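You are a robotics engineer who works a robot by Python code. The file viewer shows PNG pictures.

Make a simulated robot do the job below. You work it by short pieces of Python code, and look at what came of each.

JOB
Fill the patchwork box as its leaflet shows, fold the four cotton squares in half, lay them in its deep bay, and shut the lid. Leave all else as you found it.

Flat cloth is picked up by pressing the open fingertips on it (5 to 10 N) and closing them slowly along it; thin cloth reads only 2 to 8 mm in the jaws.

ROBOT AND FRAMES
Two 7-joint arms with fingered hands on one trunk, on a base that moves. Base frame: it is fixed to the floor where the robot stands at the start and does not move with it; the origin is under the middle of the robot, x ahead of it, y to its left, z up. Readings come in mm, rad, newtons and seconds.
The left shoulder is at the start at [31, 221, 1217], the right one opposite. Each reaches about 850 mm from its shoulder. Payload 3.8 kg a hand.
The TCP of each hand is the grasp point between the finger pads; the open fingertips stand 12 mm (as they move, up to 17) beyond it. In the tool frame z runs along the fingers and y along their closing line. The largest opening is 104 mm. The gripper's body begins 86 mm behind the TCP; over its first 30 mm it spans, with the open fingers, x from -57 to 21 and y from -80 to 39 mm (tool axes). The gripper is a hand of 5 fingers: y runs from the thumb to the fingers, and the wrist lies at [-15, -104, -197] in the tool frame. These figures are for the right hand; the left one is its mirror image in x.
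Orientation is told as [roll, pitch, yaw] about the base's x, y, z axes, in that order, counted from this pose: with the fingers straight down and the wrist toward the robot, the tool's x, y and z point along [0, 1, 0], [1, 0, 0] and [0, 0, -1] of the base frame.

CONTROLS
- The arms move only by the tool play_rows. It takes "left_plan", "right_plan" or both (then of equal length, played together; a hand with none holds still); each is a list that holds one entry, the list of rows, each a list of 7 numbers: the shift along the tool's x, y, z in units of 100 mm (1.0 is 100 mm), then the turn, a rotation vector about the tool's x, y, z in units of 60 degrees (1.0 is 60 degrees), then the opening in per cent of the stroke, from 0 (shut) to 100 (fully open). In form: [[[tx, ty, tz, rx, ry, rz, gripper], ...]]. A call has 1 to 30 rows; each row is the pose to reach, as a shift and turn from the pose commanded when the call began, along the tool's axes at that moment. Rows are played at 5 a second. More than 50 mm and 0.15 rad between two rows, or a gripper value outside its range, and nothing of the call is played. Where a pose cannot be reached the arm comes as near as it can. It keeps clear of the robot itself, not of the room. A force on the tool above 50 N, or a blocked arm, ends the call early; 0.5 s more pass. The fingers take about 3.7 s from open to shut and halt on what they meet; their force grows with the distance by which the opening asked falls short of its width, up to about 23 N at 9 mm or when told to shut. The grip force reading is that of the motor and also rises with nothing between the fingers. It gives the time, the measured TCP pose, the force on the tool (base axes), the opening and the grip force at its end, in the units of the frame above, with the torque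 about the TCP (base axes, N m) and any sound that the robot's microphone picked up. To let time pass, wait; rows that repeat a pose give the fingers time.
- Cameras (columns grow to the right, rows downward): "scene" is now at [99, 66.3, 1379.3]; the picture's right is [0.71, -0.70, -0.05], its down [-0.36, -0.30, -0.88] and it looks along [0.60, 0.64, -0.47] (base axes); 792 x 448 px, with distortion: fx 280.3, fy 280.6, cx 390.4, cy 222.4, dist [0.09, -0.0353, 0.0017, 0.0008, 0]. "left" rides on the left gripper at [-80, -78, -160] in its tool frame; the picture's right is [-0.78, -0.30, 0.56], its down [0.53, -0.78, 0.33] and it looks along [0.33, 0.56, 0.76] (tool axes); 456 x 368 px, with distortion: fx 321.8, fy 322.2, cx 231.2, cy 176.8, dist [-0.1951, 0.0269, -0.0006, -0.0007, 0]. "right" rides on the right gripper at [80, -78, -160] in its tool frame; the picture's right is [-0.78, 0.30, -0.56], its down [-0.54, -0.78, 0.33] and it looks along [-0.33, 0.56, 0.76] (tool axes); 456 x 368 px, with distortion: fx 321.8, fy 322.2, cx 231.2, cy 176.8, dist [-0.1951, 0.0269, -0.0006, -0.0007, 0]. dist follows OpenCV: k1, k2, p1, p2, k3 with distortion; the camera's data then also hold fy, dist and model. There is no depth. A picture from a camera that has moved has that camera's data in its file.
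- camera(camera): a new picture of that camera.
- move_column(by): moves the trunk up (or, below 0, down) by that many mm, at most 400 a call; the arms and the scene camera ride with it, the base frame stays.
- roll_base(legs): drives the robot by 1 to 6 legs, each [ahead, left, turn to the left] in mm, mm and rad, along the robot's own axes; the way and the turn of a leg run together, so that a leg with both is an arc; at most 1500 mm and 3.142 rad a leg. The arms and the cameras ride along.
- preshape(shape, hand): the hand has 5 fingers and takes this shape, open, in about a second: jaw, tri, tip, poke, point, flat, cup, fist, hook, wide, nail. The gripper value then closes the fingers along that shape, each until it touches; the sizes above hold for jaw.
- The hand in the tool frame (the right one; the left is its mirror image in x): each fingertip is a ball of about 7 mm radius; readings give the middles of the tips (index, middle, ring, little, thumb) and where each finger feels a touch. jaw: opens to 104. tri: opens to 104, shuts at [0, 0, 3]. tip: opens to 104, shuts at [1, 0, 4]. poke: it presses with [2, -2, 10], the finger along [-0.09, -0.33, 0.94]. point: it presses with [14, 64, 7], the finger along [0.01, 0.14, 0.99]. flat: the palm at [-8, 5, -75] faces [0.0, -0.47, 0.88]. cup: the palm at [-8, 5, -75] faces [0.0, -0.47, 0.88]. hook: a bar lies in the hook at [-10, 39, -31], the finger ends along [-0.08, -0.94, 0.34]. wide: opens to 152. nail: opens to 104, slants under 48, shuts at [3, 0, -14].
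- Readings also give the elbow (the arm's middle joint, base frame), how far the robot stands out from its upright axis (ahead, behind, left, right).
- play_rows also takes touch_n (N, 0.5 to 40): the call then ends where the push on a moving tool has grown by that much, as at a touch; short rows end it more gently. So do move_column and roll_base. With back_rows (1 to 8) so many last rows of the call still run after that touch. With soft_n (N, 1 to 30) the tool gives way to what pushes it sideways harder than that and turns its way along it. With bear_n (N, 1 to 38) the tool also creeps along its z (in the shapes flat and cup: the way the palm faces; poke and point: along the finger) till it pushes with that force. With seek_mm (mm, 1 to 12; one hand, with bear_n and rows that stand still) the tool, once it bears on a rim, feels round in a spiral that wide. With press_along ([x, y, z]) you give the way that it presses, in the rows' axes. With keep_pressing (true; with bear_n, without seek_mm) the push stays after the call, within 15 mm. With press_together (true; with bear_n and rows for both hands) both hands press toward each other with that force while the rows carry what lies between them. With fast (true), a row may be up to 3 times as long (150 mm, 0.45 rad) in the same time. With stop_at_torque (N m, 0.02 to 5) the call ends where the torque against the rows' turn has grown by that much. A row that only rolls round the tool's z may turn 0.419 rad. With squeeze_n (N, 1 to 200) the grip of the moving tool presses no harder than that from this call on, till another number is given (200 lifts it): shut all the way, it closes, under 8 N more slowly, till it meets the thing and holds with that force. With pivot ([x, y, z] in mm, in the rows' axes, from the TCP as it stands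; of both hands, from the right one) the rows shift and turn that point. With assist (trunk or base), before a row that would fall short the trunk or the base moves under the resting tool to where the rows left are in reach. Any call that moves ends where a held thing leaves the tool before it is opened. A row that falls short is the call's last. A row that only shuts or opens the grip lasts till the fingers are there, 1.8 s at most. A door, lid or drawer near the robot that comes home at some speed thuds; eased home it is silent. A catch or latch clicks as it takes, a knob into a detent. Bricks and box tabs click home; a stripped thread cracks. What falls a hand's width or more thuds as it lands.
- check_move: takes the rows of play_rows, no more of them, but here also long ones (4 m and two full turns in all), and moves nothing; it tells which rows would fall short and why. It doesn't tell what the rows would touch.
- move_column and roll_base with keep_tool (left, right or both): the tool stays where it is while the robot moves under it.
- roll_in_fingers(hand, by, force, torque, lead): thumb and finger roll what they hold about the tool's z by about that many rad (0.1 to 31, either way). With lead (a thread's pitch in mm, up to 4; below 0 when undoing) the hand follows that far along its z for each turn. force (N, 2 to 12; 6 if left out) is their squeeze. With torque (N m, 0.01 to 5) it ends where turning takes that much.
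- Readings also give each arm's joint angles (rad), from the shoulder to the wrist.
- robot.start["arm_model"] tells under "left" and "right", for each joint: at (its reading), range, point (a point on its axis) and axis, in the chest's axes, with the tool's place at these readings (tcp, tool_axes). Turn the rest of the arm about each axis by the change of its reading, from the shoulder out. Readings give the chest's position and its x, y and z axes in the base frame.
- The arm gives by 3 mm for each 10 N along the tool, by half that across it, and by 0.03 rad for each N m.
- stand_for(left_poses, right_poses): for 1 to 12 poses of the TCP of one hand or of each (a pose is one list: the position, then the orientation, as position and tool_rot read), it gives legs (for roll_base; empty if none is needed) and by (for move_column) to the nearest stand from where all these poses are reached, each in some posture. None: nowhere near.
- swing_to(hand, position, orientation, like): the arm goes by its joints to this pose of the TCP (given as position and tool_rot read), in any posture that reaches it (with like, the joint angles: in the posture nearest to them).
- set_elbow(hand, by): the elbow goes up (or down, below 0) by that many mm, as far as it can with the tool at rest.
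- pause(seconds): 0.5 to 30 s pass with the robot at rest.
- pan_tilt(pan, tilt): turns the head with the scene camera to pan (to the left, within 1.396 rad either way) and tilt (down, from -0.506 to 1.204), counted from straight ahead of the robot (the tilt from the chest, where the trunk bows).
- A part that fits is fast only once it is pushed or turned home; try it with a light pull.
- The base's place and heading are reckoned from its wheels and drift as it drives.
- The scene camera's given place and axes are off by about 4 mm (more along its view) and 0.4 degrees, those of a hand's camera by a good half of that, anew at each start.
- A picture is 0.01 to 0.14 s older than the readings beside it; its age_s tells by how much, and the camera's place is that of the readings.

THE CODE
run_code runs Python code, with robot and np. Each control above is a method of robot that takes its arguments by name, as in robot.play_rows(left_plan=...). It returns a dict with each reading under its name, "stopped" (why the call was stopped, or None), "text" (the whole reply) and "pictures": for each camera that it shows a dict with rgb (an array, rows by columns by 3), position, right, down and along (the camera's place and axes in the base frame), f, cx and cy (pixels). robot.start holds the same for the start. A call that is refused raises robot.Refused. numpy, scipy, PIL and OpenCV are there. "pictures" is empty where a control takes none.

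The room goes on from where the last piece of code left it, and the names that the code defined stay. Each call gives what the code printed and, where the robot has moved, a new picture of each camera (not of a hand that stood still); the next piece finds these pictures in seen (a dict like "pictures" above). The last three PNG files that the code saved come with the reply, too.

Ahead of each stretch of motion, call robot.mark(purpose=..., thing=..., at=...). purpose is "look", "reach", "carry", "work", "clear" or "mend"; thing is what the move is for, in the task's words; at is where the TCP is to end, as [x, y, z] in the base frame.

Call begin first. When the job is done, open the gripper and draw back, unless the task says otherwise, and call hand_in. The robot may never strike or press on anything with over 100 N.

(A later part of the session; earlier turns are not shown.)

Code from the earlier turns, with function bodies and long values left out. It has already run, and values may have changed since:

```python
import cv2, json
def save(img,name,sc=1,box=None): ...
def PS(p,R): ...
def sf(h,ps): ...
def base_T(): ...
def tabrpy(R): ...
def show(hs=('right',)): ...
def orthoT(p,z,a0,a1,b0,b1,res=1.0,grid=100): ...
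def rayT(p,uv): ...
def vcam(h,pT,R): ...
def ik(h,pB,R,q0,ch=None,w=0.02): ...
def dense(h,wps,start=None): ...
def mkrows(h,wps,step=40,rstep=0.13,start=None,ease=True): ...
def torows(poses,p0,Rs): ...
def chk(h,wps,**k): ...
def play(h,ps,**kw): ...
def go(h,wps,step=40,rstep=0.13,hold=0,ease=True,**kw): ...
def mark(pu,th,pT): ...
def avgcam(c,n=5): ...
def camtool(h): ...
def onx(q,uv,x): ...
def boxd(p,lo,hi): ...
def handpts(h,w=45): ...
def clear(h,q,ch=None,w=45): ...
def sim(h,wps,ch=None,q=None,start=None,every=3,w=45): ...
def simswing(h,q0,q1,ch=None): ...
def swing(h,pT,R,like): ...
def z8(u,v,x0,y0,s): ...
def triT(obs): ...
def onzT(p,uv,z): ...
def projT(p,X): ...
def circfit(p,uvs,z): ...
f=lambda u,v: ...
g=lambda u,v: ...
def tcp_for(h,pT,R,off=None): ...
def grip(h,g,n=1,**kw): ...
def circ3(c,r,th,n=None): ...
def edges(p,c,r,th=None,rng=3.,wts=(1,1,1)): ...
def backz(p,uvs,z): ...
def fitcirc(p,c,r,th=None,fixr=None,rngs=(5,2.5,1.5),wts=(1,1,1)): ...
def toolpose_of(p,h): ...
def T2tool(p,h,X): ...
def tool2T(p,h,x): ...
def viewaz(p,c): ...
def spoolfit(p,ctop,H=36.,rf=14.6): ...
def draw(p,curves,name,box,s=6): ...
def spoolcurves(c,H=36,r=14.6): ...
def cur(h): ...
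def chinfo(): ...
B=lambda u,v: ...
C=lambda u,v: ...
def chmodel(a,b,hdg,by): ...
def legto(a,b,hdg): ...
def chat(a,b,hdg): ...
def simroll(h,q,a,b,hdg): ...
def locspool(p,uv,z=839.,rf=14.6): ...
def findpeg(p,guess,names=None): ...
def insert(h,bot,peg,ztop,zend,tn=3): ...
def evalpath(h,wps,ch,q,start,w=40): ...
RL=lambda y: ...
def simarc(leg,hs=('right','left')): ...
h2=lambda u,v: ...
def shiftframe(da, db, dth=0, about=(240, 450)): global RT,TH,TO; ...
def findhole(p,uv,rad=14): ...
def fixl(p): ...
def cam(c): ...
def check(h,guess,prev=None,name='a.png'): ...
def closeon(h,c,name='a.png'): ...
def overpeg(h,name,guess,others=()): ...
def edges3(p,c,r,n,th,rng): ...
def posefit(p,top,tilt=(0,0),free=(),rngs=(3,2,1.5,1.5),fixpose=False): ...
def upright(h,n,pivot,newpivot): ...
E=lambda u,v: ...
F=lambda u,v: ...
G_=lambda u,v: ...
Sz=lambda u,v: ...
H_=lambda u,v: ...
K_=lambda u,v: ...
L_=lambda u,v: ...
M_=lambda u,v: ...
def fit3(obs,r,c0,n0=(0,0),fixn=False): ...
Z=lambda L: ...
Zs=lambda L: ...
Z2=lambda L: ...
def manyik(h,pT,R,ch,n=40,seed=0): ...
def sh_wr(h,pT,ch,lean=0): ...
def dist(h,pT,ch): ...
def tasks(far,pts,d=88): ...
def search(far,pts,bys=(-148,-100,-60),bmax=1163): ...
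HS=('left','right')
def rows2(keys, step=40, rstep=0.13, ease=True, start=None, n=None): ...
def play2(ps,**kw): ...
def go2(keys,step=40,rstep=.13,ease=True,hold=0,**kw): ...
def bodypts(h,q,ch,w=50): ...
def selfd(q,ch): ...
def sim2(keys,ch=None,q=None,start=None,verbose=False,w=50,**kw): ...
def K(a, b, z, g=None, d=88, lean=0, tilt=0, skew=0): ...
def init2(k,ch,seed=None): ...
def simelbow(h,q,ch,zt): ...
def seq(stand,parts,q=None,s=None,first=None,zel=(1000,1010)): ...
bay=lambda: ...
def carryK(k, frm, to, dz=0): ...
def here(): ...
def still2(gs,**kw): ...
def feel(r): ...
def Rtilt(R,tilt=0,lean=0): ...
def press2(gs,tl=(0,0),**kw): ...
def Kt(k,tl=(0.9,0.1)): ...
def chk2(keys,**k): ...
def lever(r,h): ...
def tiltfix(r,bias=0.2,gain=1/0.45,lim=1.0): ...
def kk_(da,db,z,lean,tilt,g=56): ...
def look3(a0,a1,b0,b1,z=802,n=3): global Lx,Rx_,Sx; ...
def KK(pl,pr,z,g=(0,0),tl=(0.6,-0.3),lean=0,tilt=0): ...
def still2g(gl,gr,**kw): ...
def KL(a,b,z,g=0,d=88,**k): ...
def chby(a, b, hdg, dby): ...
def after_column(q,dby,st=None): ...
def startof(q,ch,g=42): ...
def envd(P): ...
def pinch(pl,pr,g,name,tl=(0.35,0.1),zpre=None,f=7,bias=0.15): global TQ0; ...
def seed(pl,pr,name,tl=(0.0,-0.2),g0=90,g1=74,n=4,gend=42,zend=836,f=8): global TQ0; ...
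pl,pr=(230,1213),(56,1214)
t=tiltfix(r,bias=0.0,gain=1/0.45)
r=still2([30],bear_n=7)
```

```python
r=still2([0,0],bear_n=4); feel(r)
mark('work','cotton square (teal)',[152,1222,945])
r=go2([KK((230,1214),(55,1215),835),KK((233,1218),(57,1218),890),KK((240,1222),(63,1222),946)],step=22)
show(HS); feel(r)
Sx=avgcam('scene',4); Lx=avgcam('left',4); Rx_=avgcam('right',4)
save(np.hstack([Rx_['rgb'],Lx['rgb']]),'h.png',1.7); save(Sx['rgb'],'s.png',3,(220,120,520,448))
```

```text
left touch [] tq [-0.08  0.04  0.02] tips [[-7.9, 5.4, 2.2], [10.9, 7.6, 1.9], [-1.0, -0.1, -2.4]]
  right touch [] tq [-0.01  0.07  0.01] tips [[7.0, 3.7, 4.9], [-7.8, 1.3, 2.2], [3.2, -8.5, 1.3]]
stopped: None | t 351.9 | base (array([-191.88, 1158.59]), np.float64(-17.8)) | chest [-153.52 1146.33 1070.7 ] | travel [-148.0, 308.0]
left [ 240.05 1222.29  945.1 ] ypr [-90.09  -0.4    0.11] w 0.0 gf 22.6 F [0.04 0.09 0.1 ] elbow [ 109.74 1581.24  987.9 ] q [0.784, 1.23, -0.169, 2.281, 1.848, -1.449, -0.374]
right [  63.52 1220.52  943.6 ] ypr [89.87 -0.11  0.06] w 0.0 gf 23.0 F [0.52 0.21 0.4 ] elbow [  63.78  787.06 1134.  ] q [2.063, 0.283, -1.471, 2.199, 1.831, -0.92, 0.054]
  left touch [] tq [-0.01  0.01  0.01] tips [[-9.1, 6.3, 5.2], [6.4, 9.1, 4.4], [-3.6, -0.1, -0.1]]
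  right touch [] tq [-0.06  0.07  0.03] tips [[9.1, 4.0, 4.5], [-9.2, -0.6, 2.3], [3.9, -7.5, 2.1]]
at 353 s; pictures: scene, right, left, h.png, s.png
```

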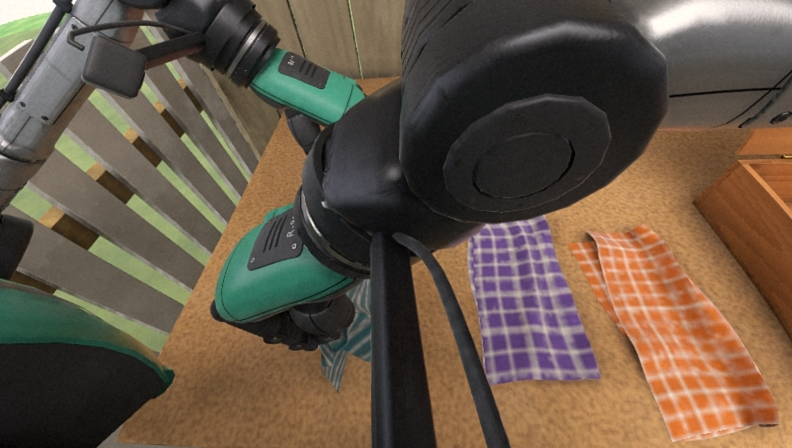

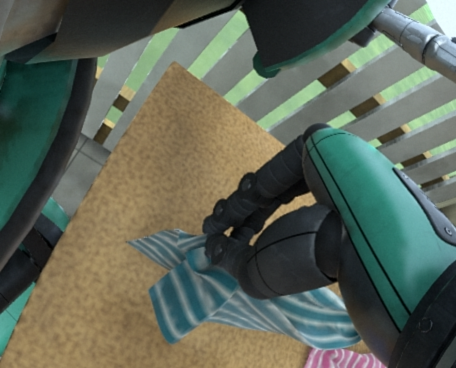

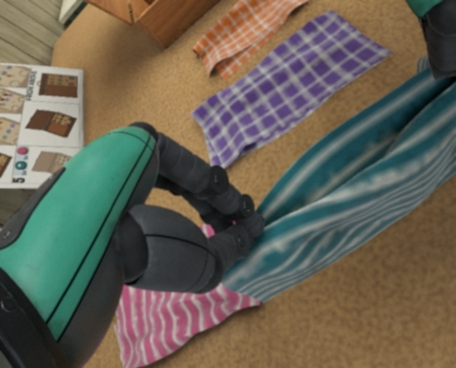

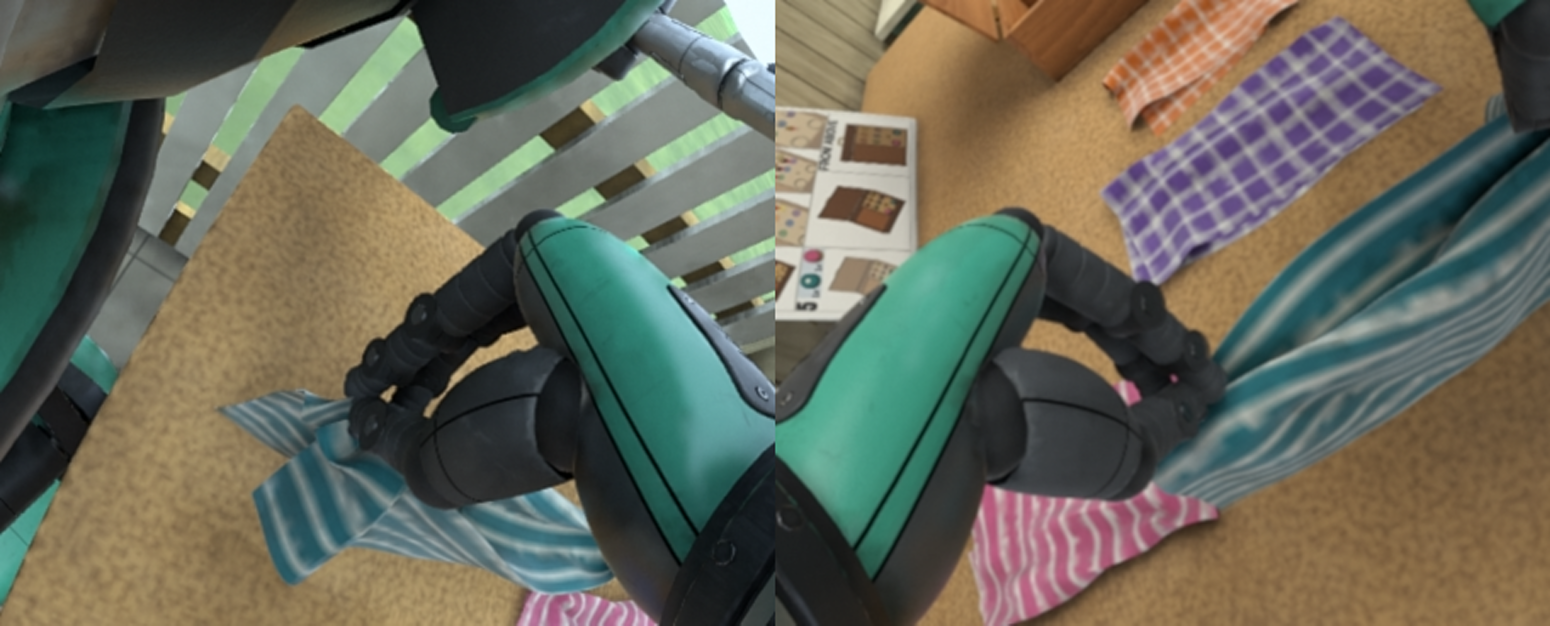

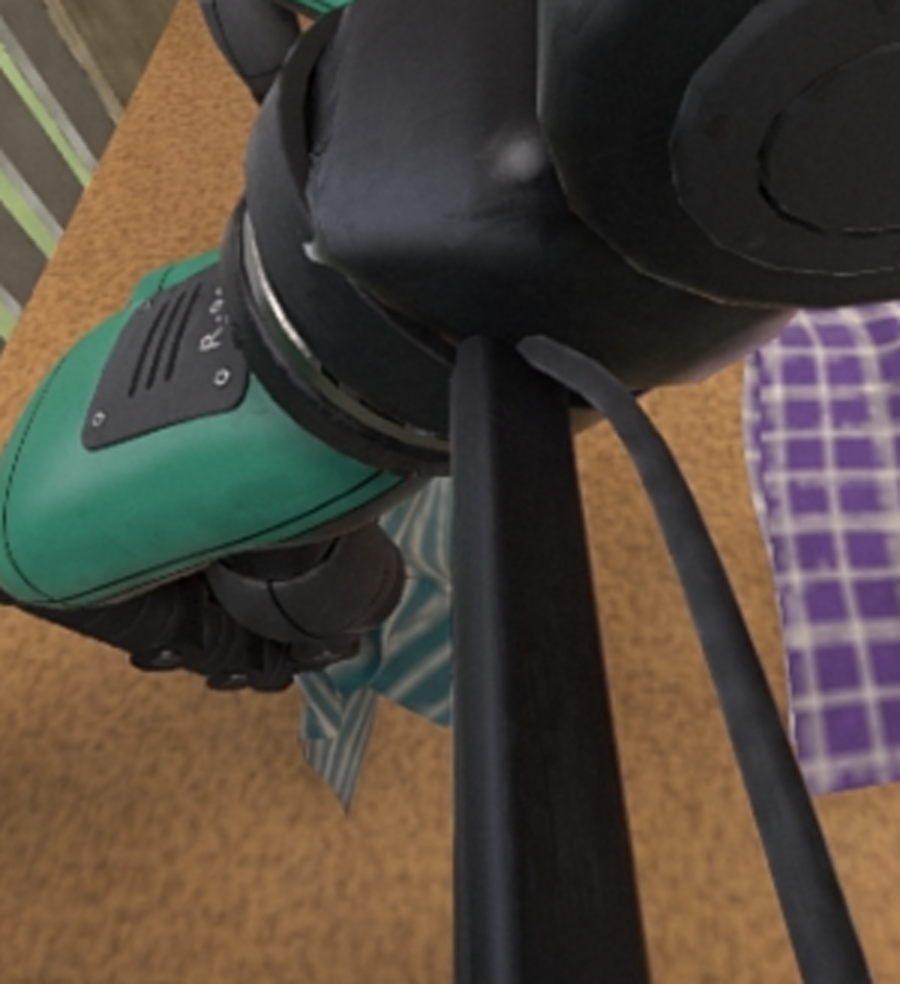

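```python
d=88.5
k1=[KL(156,1160,948,d=d),KL(160,1098,938,d=d)]
k2=[KL(160,1103,912,d=d),KL(160,1155,858,d=d),KL(160,1196,823,d=d),KL(160,1214,819,d=d)]
k3=[KL(160,1214,838,35,d=d),KL(200,1214,882,45,d=d)]
q,s=sim2(k1+k2+k3)
```

```text
left {'e': 0, 'arm': (62, 'fence'), 'hand': (999,), 'q4': [2.13, 2.28], 'q6': 1.53, 'dq': 0.16, 'el': [117.0, 1572.0, 976.0]} [0.81, 1.19, -0.4, 2.13, 1.73, -1.34, -0.53]
   right {'e': 0, 'arm': (108, 'box'), 'hand': (999,), 'q4': [2.09, 2.38], 'q6': 1.03, 'dq': 0.14, 'el': [72.0, 784.0, 1081.0]} [1.89, 0.28, -1.57, 2.09, 1.7, -0.91, -0.1]
   self [ 81 114  -7] rows 11
at 353 s; pictures: none, as the robot has not moved
```

```python
mark('work','cotton square (teal)',[160,1214,819])
r=go2(k1,step=35)
r=go2(k2,step=18)
mark('clear','cotton square (teal)',[200,1214,882])
r=go2([KL(160,1214,820,25,d=d)],hold=1)
r=go2(k3,step=25)
show(HS)
look3(-20,330,1030,1340,805)
```

```text
stopped: None | t 359.1 | base (array([-191.88, 1158.59]), np.float64(-17.8)) | chest [-152.81 1146.46 1069.2 ] | travel [-148.0, 308.0]
left [ 288.7 1213.8  882.1] ypr [-90.21  -0.52   0.29] w 44.7 gf 0.0 F [ 0.28 -0.12  0.  ] elbow [ 118.05 1570.11  972.1 ] q [0.81, 1.182, -0.384, 2.136, 1.723, -1.349, -0.527]
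right [ 112.11 1213.91  882.3 ] ypr [89.99 -0.29 -0.17] w 44.2 gf 0.0 F [0.67 0.04 0.5 ] elbow [  72.01  783.68 1078.8 ] q [1.883, 0.286, -1.559, 2.098, 1.693, -0.916, -0.094]
at 359 s; pictures: scene, right, left, o.png, h.png
```

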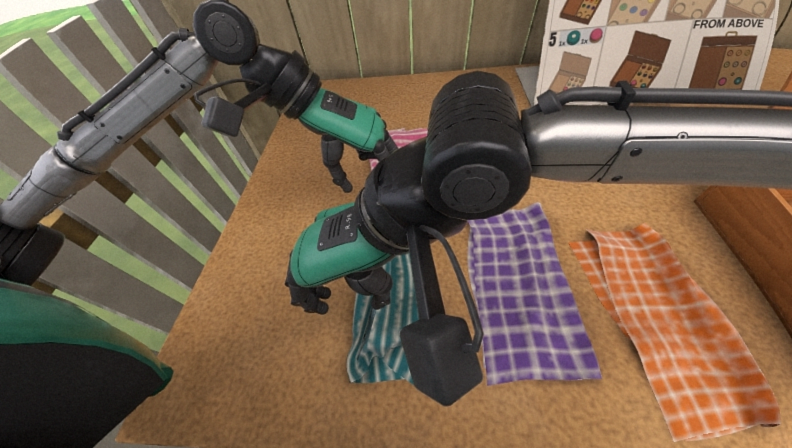

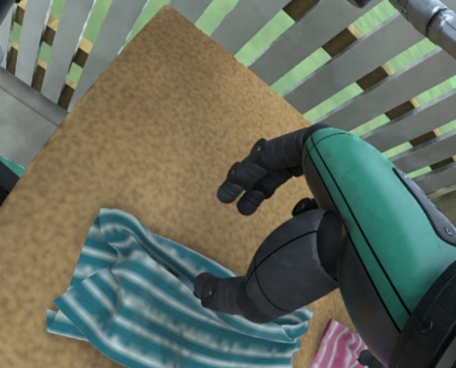

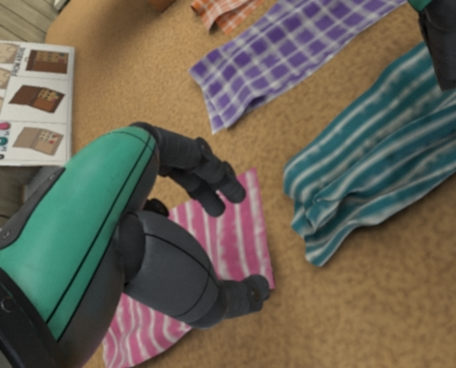

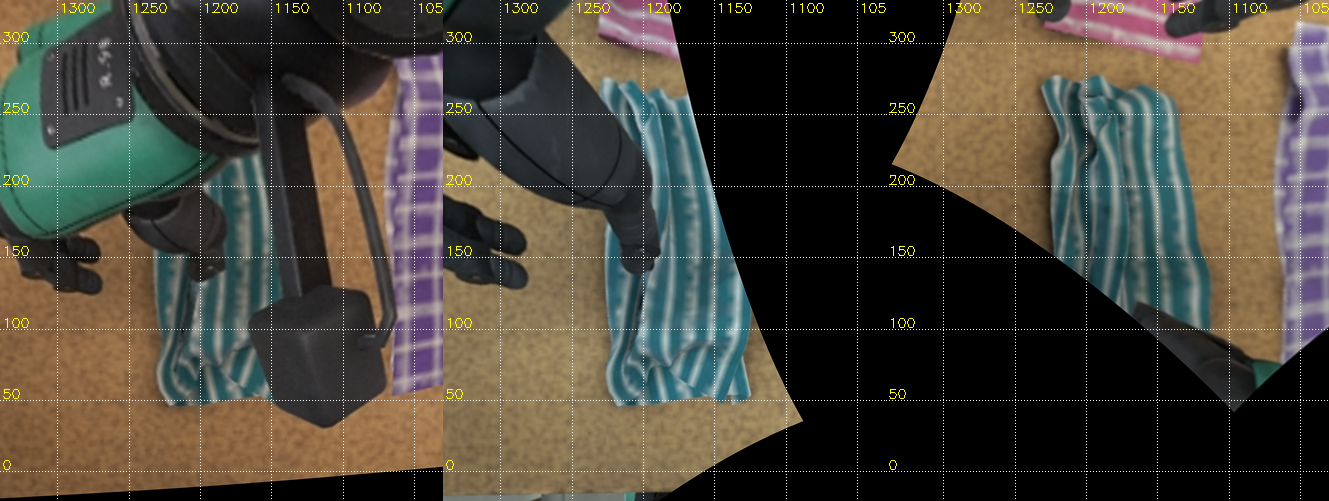

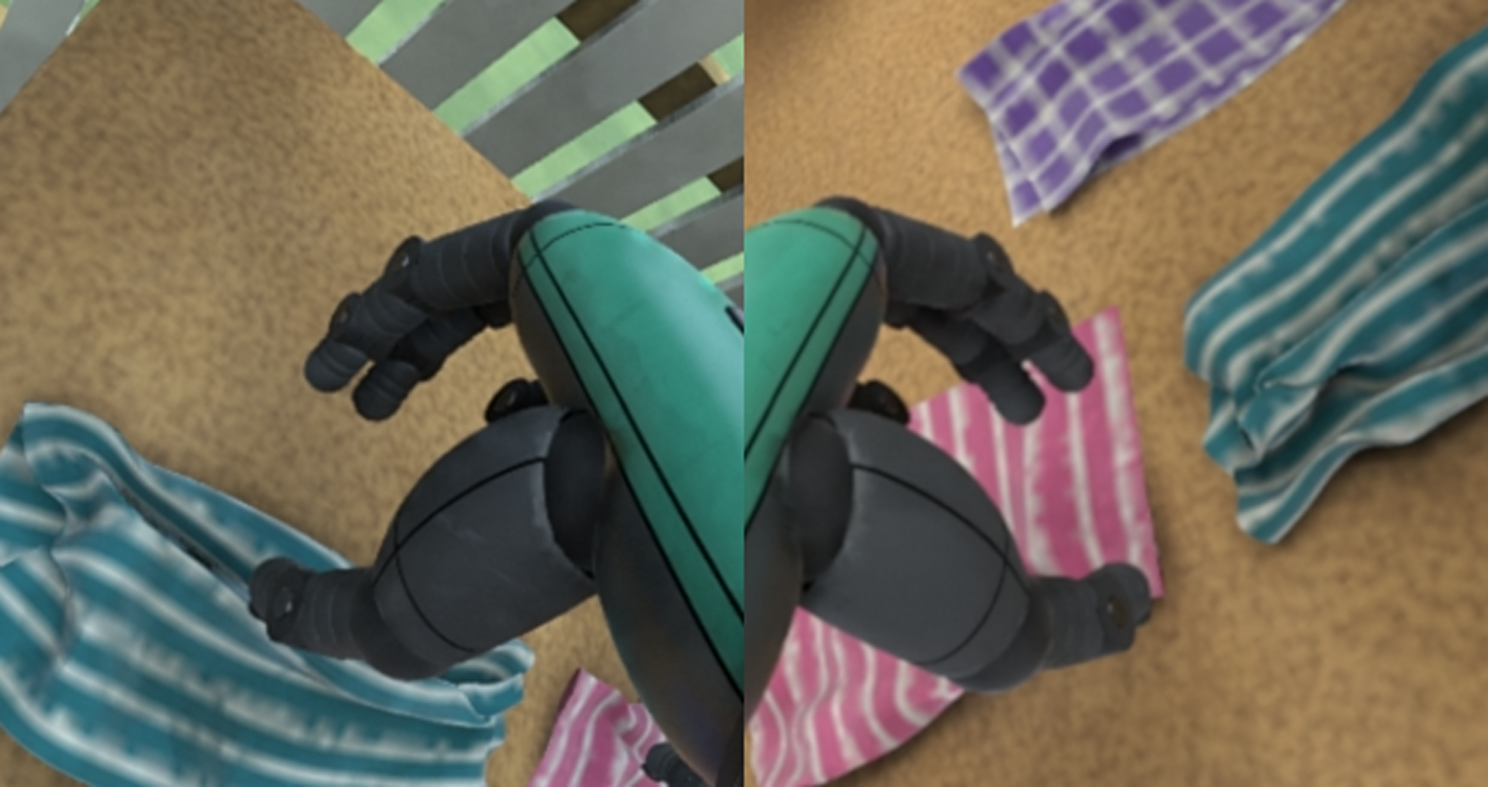

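```python
import inspect
look3(0,620,1000,1350)
save(Sx['rgb'],'s.png',1.8)
show(HS)
```

```text
stopped: None | t 359.1 | base (array([-191.88, 1158.59]), np.float64(-17.8)) | chest [-152.81 1146.46 1069.2 ] | travel [-148.0, 308.0]
left [ 288.7 1213.8  882.1] ypr [-90.21  -0.52   0.29] w 44.7 gf 0.0 F [ 0.28 -0.12  0.  ] elbow [ 118.05 1570.11  972.1 ] q [0.81, 1.182, -0.384, 2.136, 1.723, -1.349, -0.527]
right [ 112.11 1213.91  882.3 ] ypr [89.99 -0.29 -0.17] w 44.2 gf 0.0 F [0.67 0.04 0.5 ] elbow [  72.01  783.68 1078.8 ] q [1.883, 0.286, -1.559, 2.098, 1.693, -0.916, -0.094]
at 359 s; pictures: o.png, h.png, s.png
```

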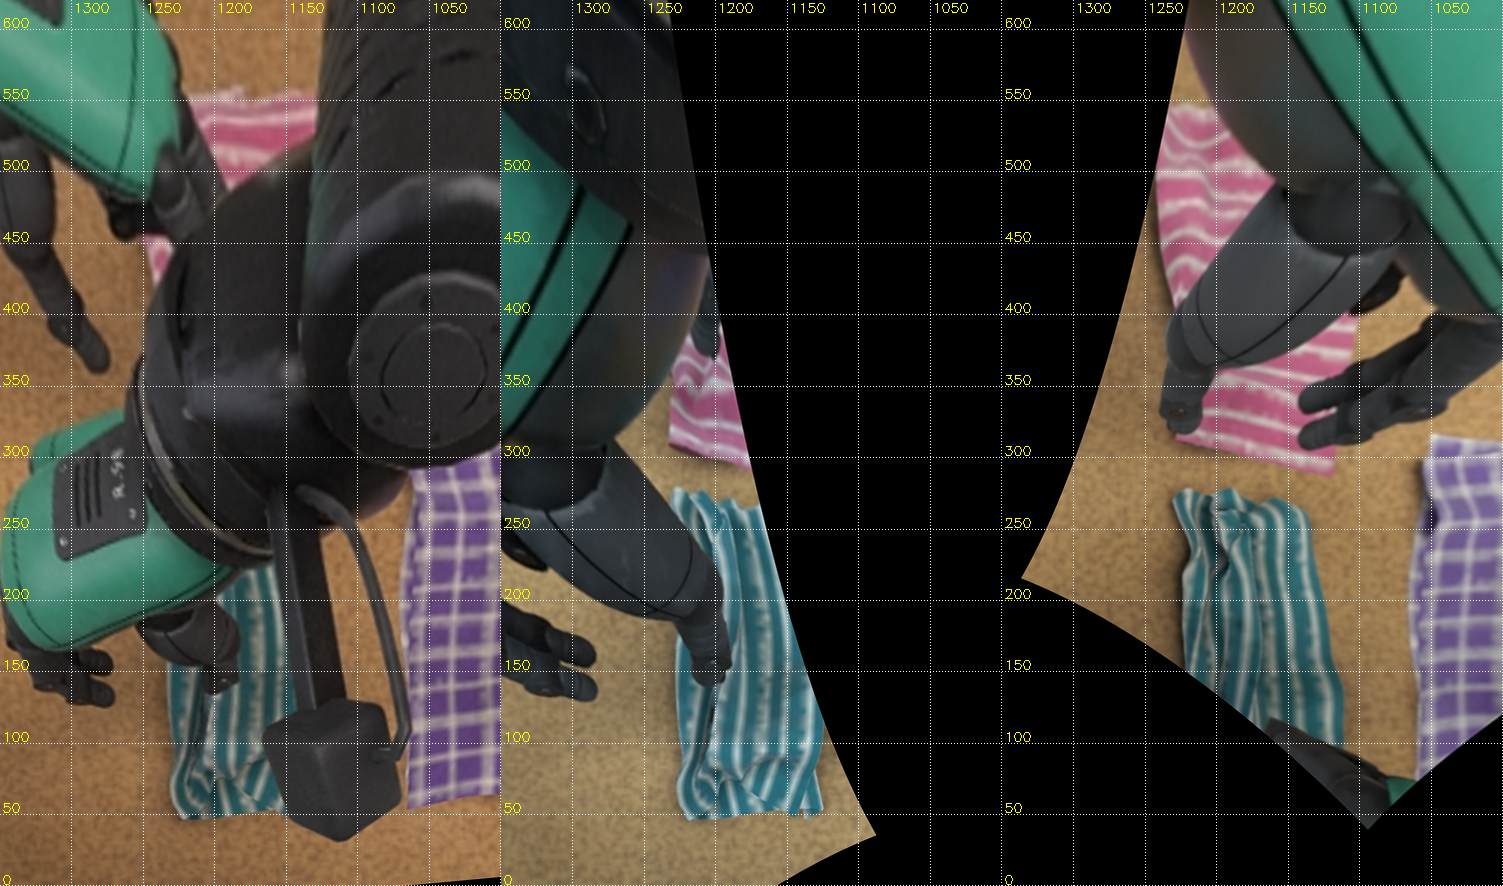

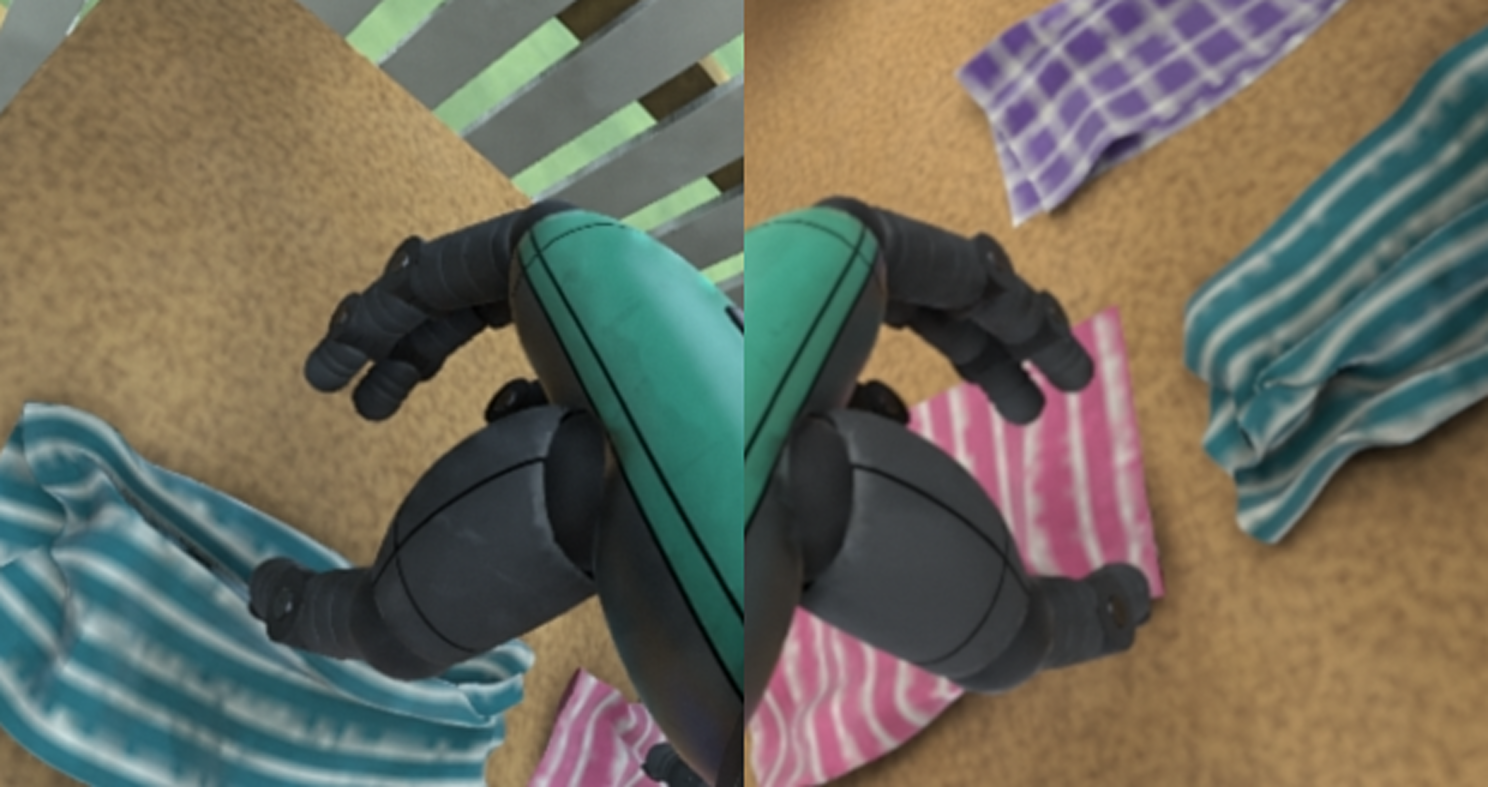

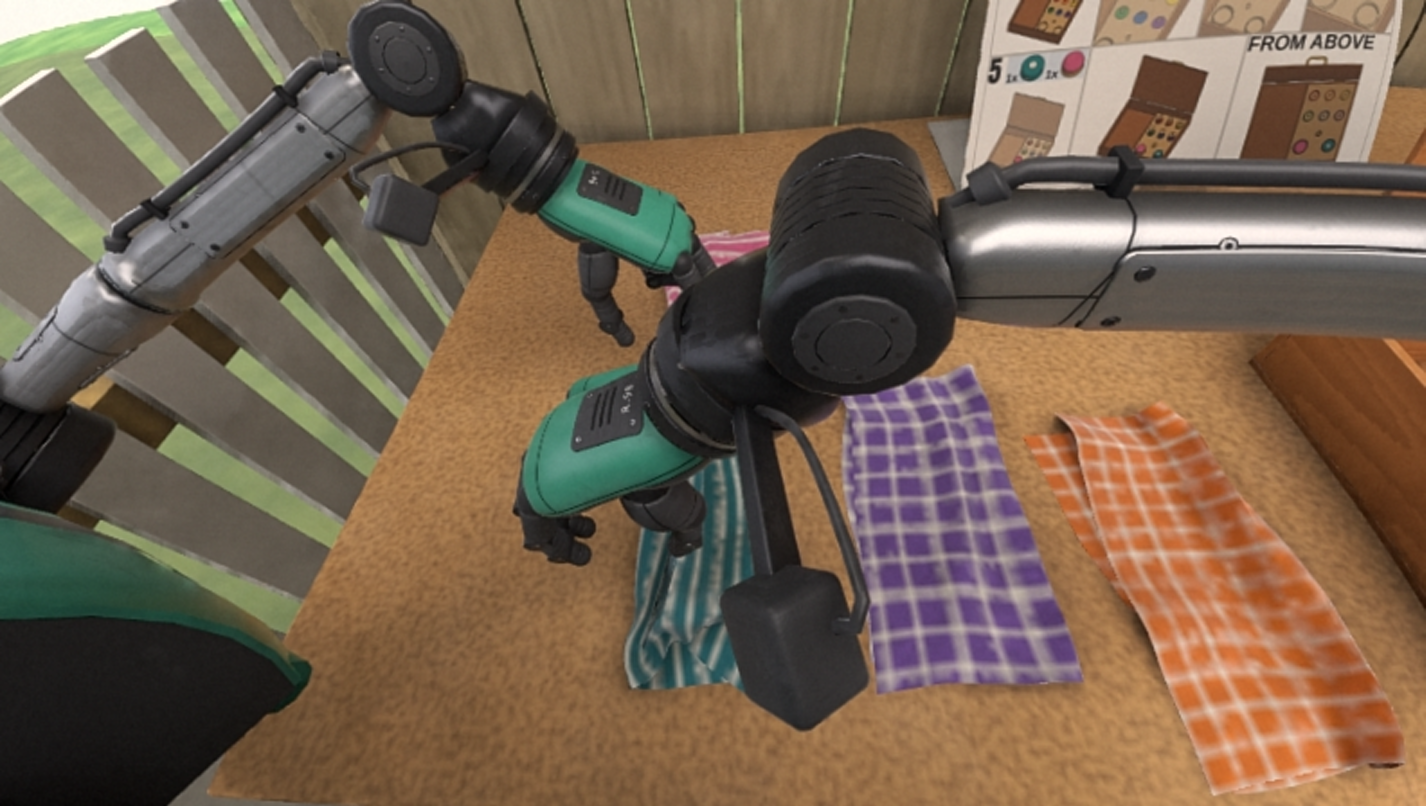

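```python
Lx=avgcam('left',8); Rx_=avgcam('right',8)
def sharp(im,s=1.5,k=1.2):
    f=im.astype('f4'); return np.clip(f+k*(f-cv2.GaussianBlur(f,(0,0),s)),0,255).astype('u1')
save(sharp(Lx['rgb']),'l.png',6,(270,100,456,290))
save(sharp(Rx_['rgb']),'r.png',4.5,(0,180,330,368))
save(np.hstack([sharp(orthoT(p_,808,30,300,1090,1260,0.25,20),4) for p_ in (Rx_,Lx)]),'o.png')
```

```text
at 359 s; pictures: l.png, r.png, o.png
```

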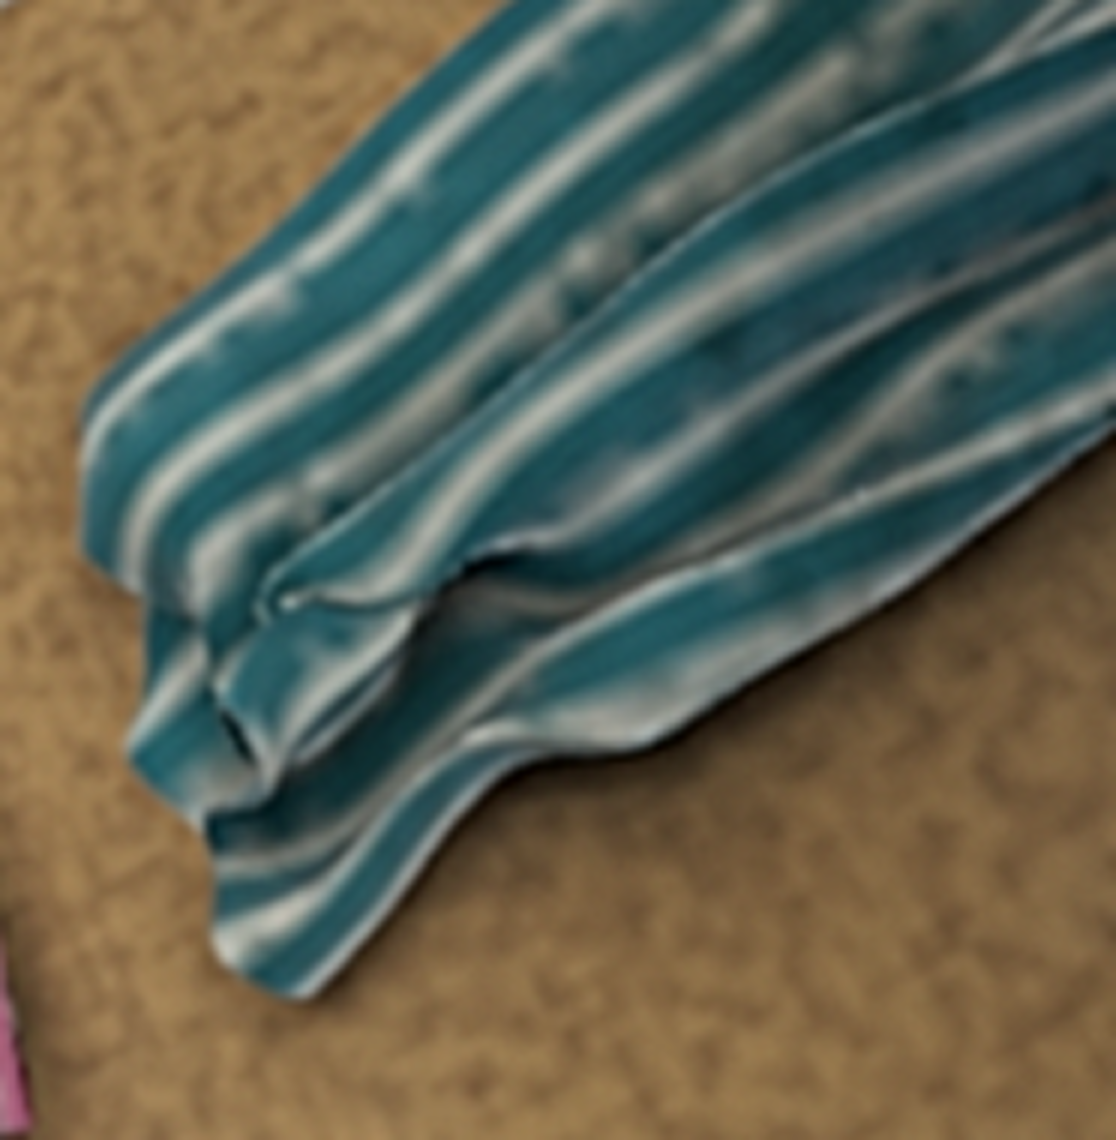

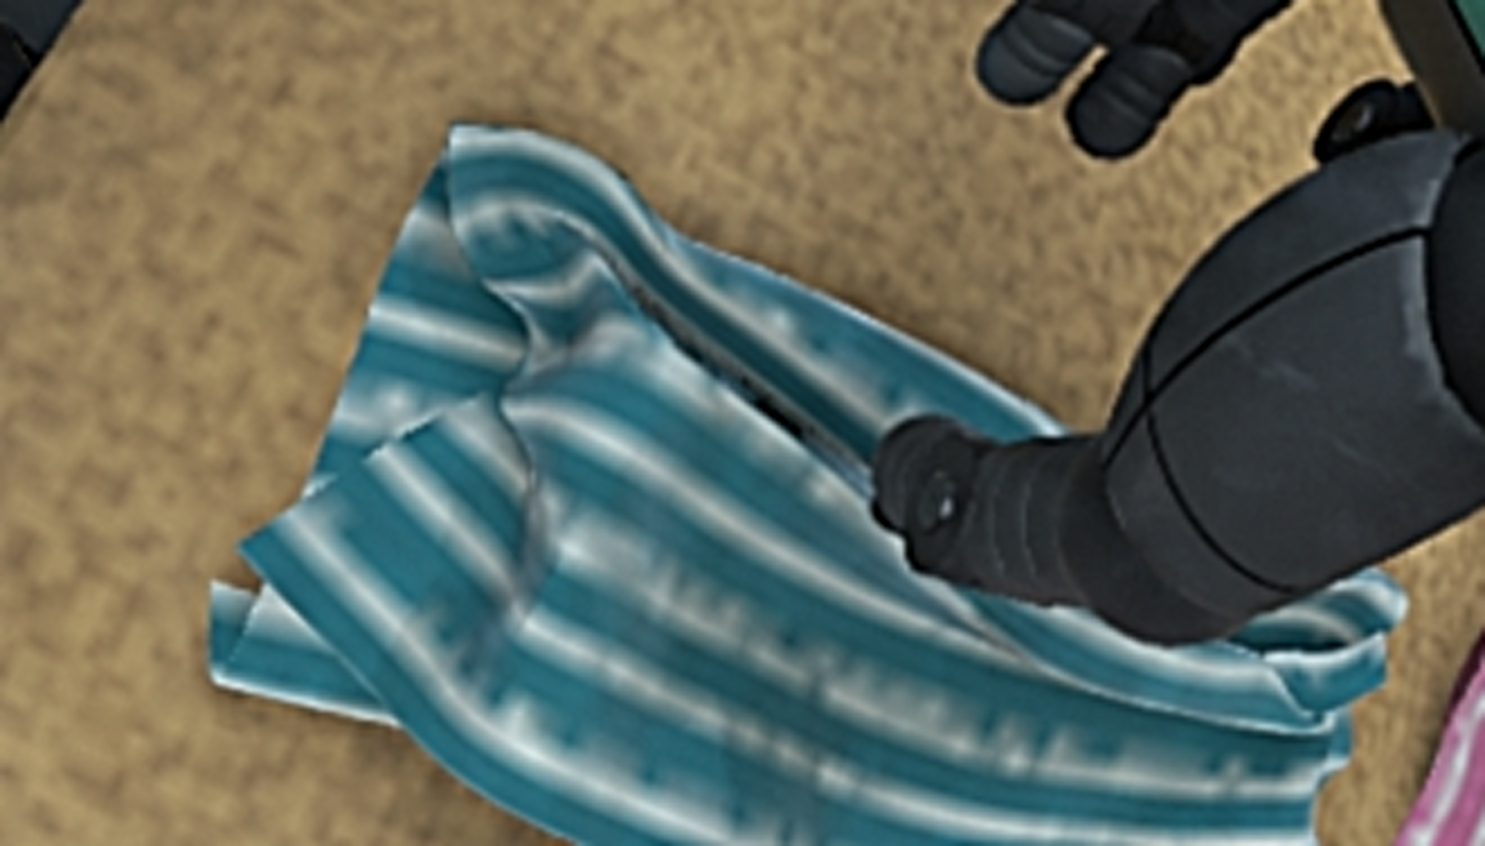

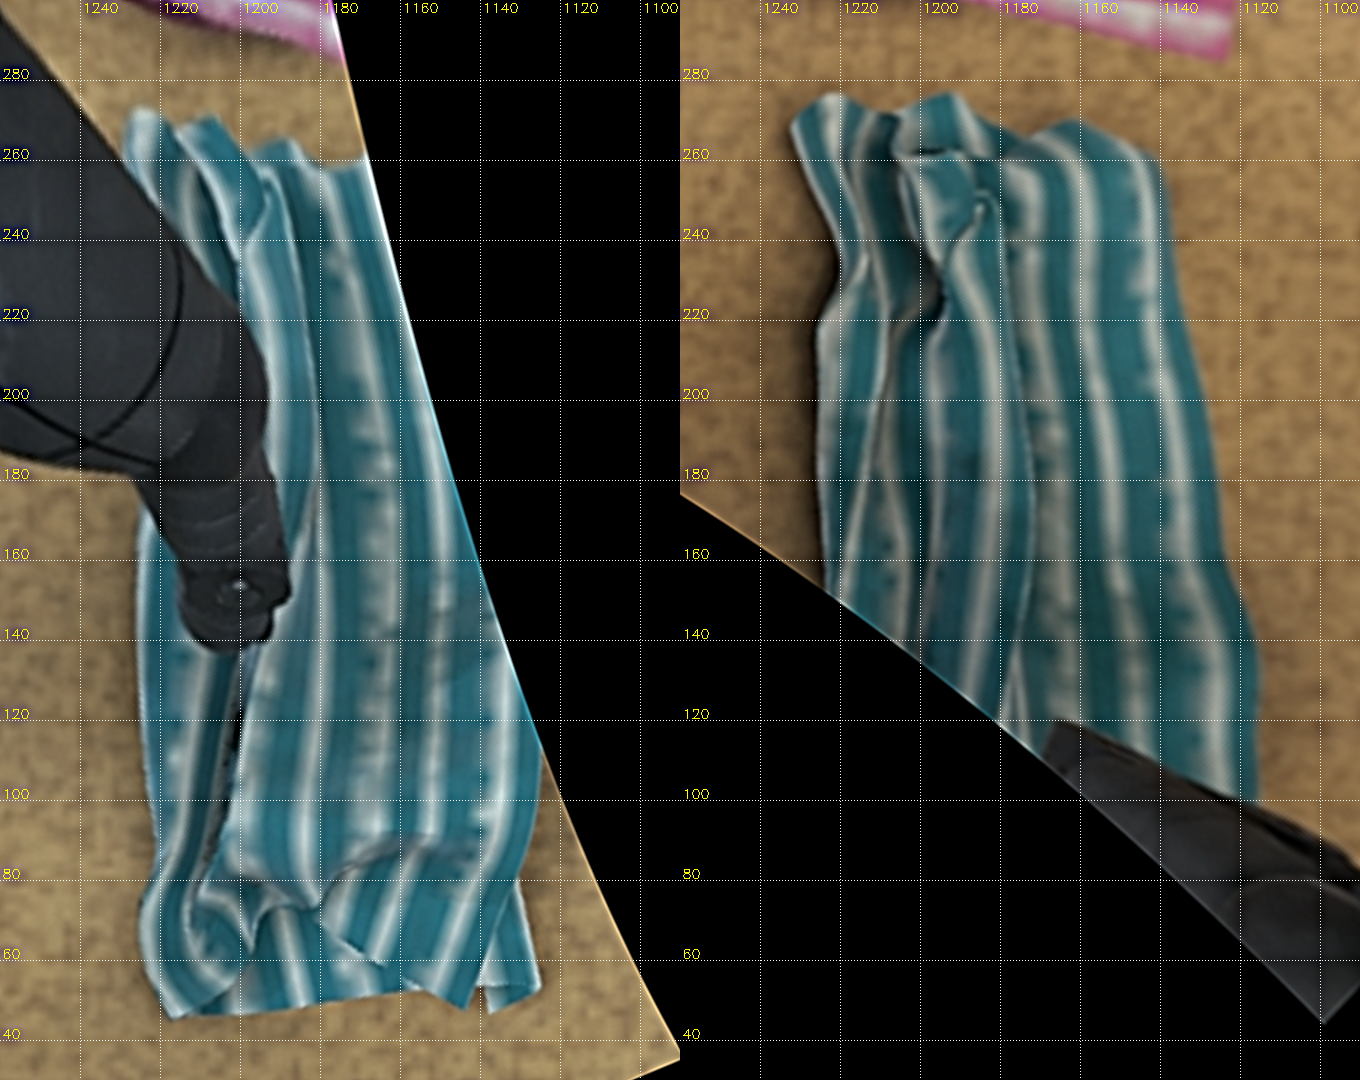

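```python
pl,pr=(247,1147),(85,1137)
q,s=sim2([KK(pl,pr,840,31,(0.3,0.0))])
q,s=sim2([KK(pl,pr,811,31,(0.3,0.0))],None,q,s)
q,s=sim2([KK((247,1165),(85,1158),870,0),KK((247,1215),(85,1210),915,0),KK((247,1265),(85,1262),935,0)],None,q,s)
q,s=sim2([KK((247,1200),(85,1195),905,0),KK((247,1150),(85,1145),850,0),KK((247,1140),(85,1135),818,0)],None,q,s)
chk2([KK(pl,pr,840,31,(0.3,0.0)),KK(pl,pr,812,31,(0.3,0.0)),KK((247,1215),(85,1210),915,0),KK((247,1265),(85,1262),935,0)])
```

```text
left {'e': 0, 'arm': (82, 'table'), 'hand': (999,), 'q4': [2.17, 2.27], 'q6': 1.33, 'dq': 0.1, 'el': [132.0, 1541.0, 936.0]} [0.82, 1.03, -0.57, 2.27, 1.43, -1.28, -0.25]
   right {'e': 0, 'arm': (96, 'box'), 'hand': (999,), 'q4': [2.14, 2.29], 'q6': 0.91, 'dq': 0.1, 'el': [22.0, 716.0, 1053.0]} [1.8, 0.58, -1.63, 2.29, 1.69, -0.9, -0.3]
   self [ 75 133  37] rows 4
   left {'e': 0, 'arm': (78, 'table'), 'hand': (999,), 'q4': [2.26, 2.26], 'q6': 1.21, 'dq': 0.06, 'el': [124.0, 1545.0, 930.0]} [0.76, 1.04, -0.59, 2.26, 1.38, -1.21, -0.28]
   right {'e': 0, 'arm': (83, 'box'), 'hand': (999,), 'q4': [2.28, 2.28], 'q6': 0.86, 'dq': 0.08, 'el': [22.0, 717.0, 1040.0]} [1.76, 0.57, -1.69, 2.28, 1.61, -0.86, -0.31]
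   self [ 75 133  57] rows 1
   left {'e': 0, 'arm': (41, 'fence'), 'hand': (999,), 'q4': [2.27, 2.29], 'q6': 1.33, 'dq': 0.38, 'el': [40.0, 1617.0, 1125.0]} [0.71, 1.8, -0.3, 2.27, 2.27, -1.05, -0.74]
   right {'e': 0, 'arm': (92, 'box'), 'hand': (999,), 'q4': [2.04, 2.28], 'q6': 0.96, 'dq': 0.12, 'el': [87.0, 828.0, 1114.0]} [1.99, 0.12, -1.46, 2.04, 1.77, -0.96, 0.03]
   self [ 75 131 -13] rows 6
   left {'e': 0, 'arm': (43, 'fence'), 'hand': (999,), 'q4': [2.24, 2.29], 'q6': 1.09, 'dq': 0.47, 'el': [159.0, 1506.0, 1191.0]} [-0.45, 2.26, 0.45, 2.24, 2.19, -0.37, -0.57]
   right {'e': 0, 'arm': (86, 'box'), 'hand': (999,), 'q4': [2.09, 2.3], 'q6': 0.96, 'dq': 0.12, 'el': [19.0, 713.0, 1043.0]} [1.77, 0.59, -1.68, 2.3, 1.61, -0.86, -0.27]
   self [ 75 122  -8] rows 6
9 every row is in reach
left fingertips at the last pose, as now bent (base frame): [[128.0, 1246.0, 931.0], [144.0, 1254.0, 931.0], [144.0, 1295.0, 991.0], [154.0, 1300.0, 997.0], [111.0, 1306.0, 932.0]]
right fingertips at the last pose, as now bent (base frame): [[-44.0, 1235.0, 931.0], [-28.0, 1243.0, 931.0], [2.0, 1214.0, 990.0], [13.0, 1218.0, 997.0], [-11.0, 1183.0, 932.0]]
at 359 s; pictures: scene
```

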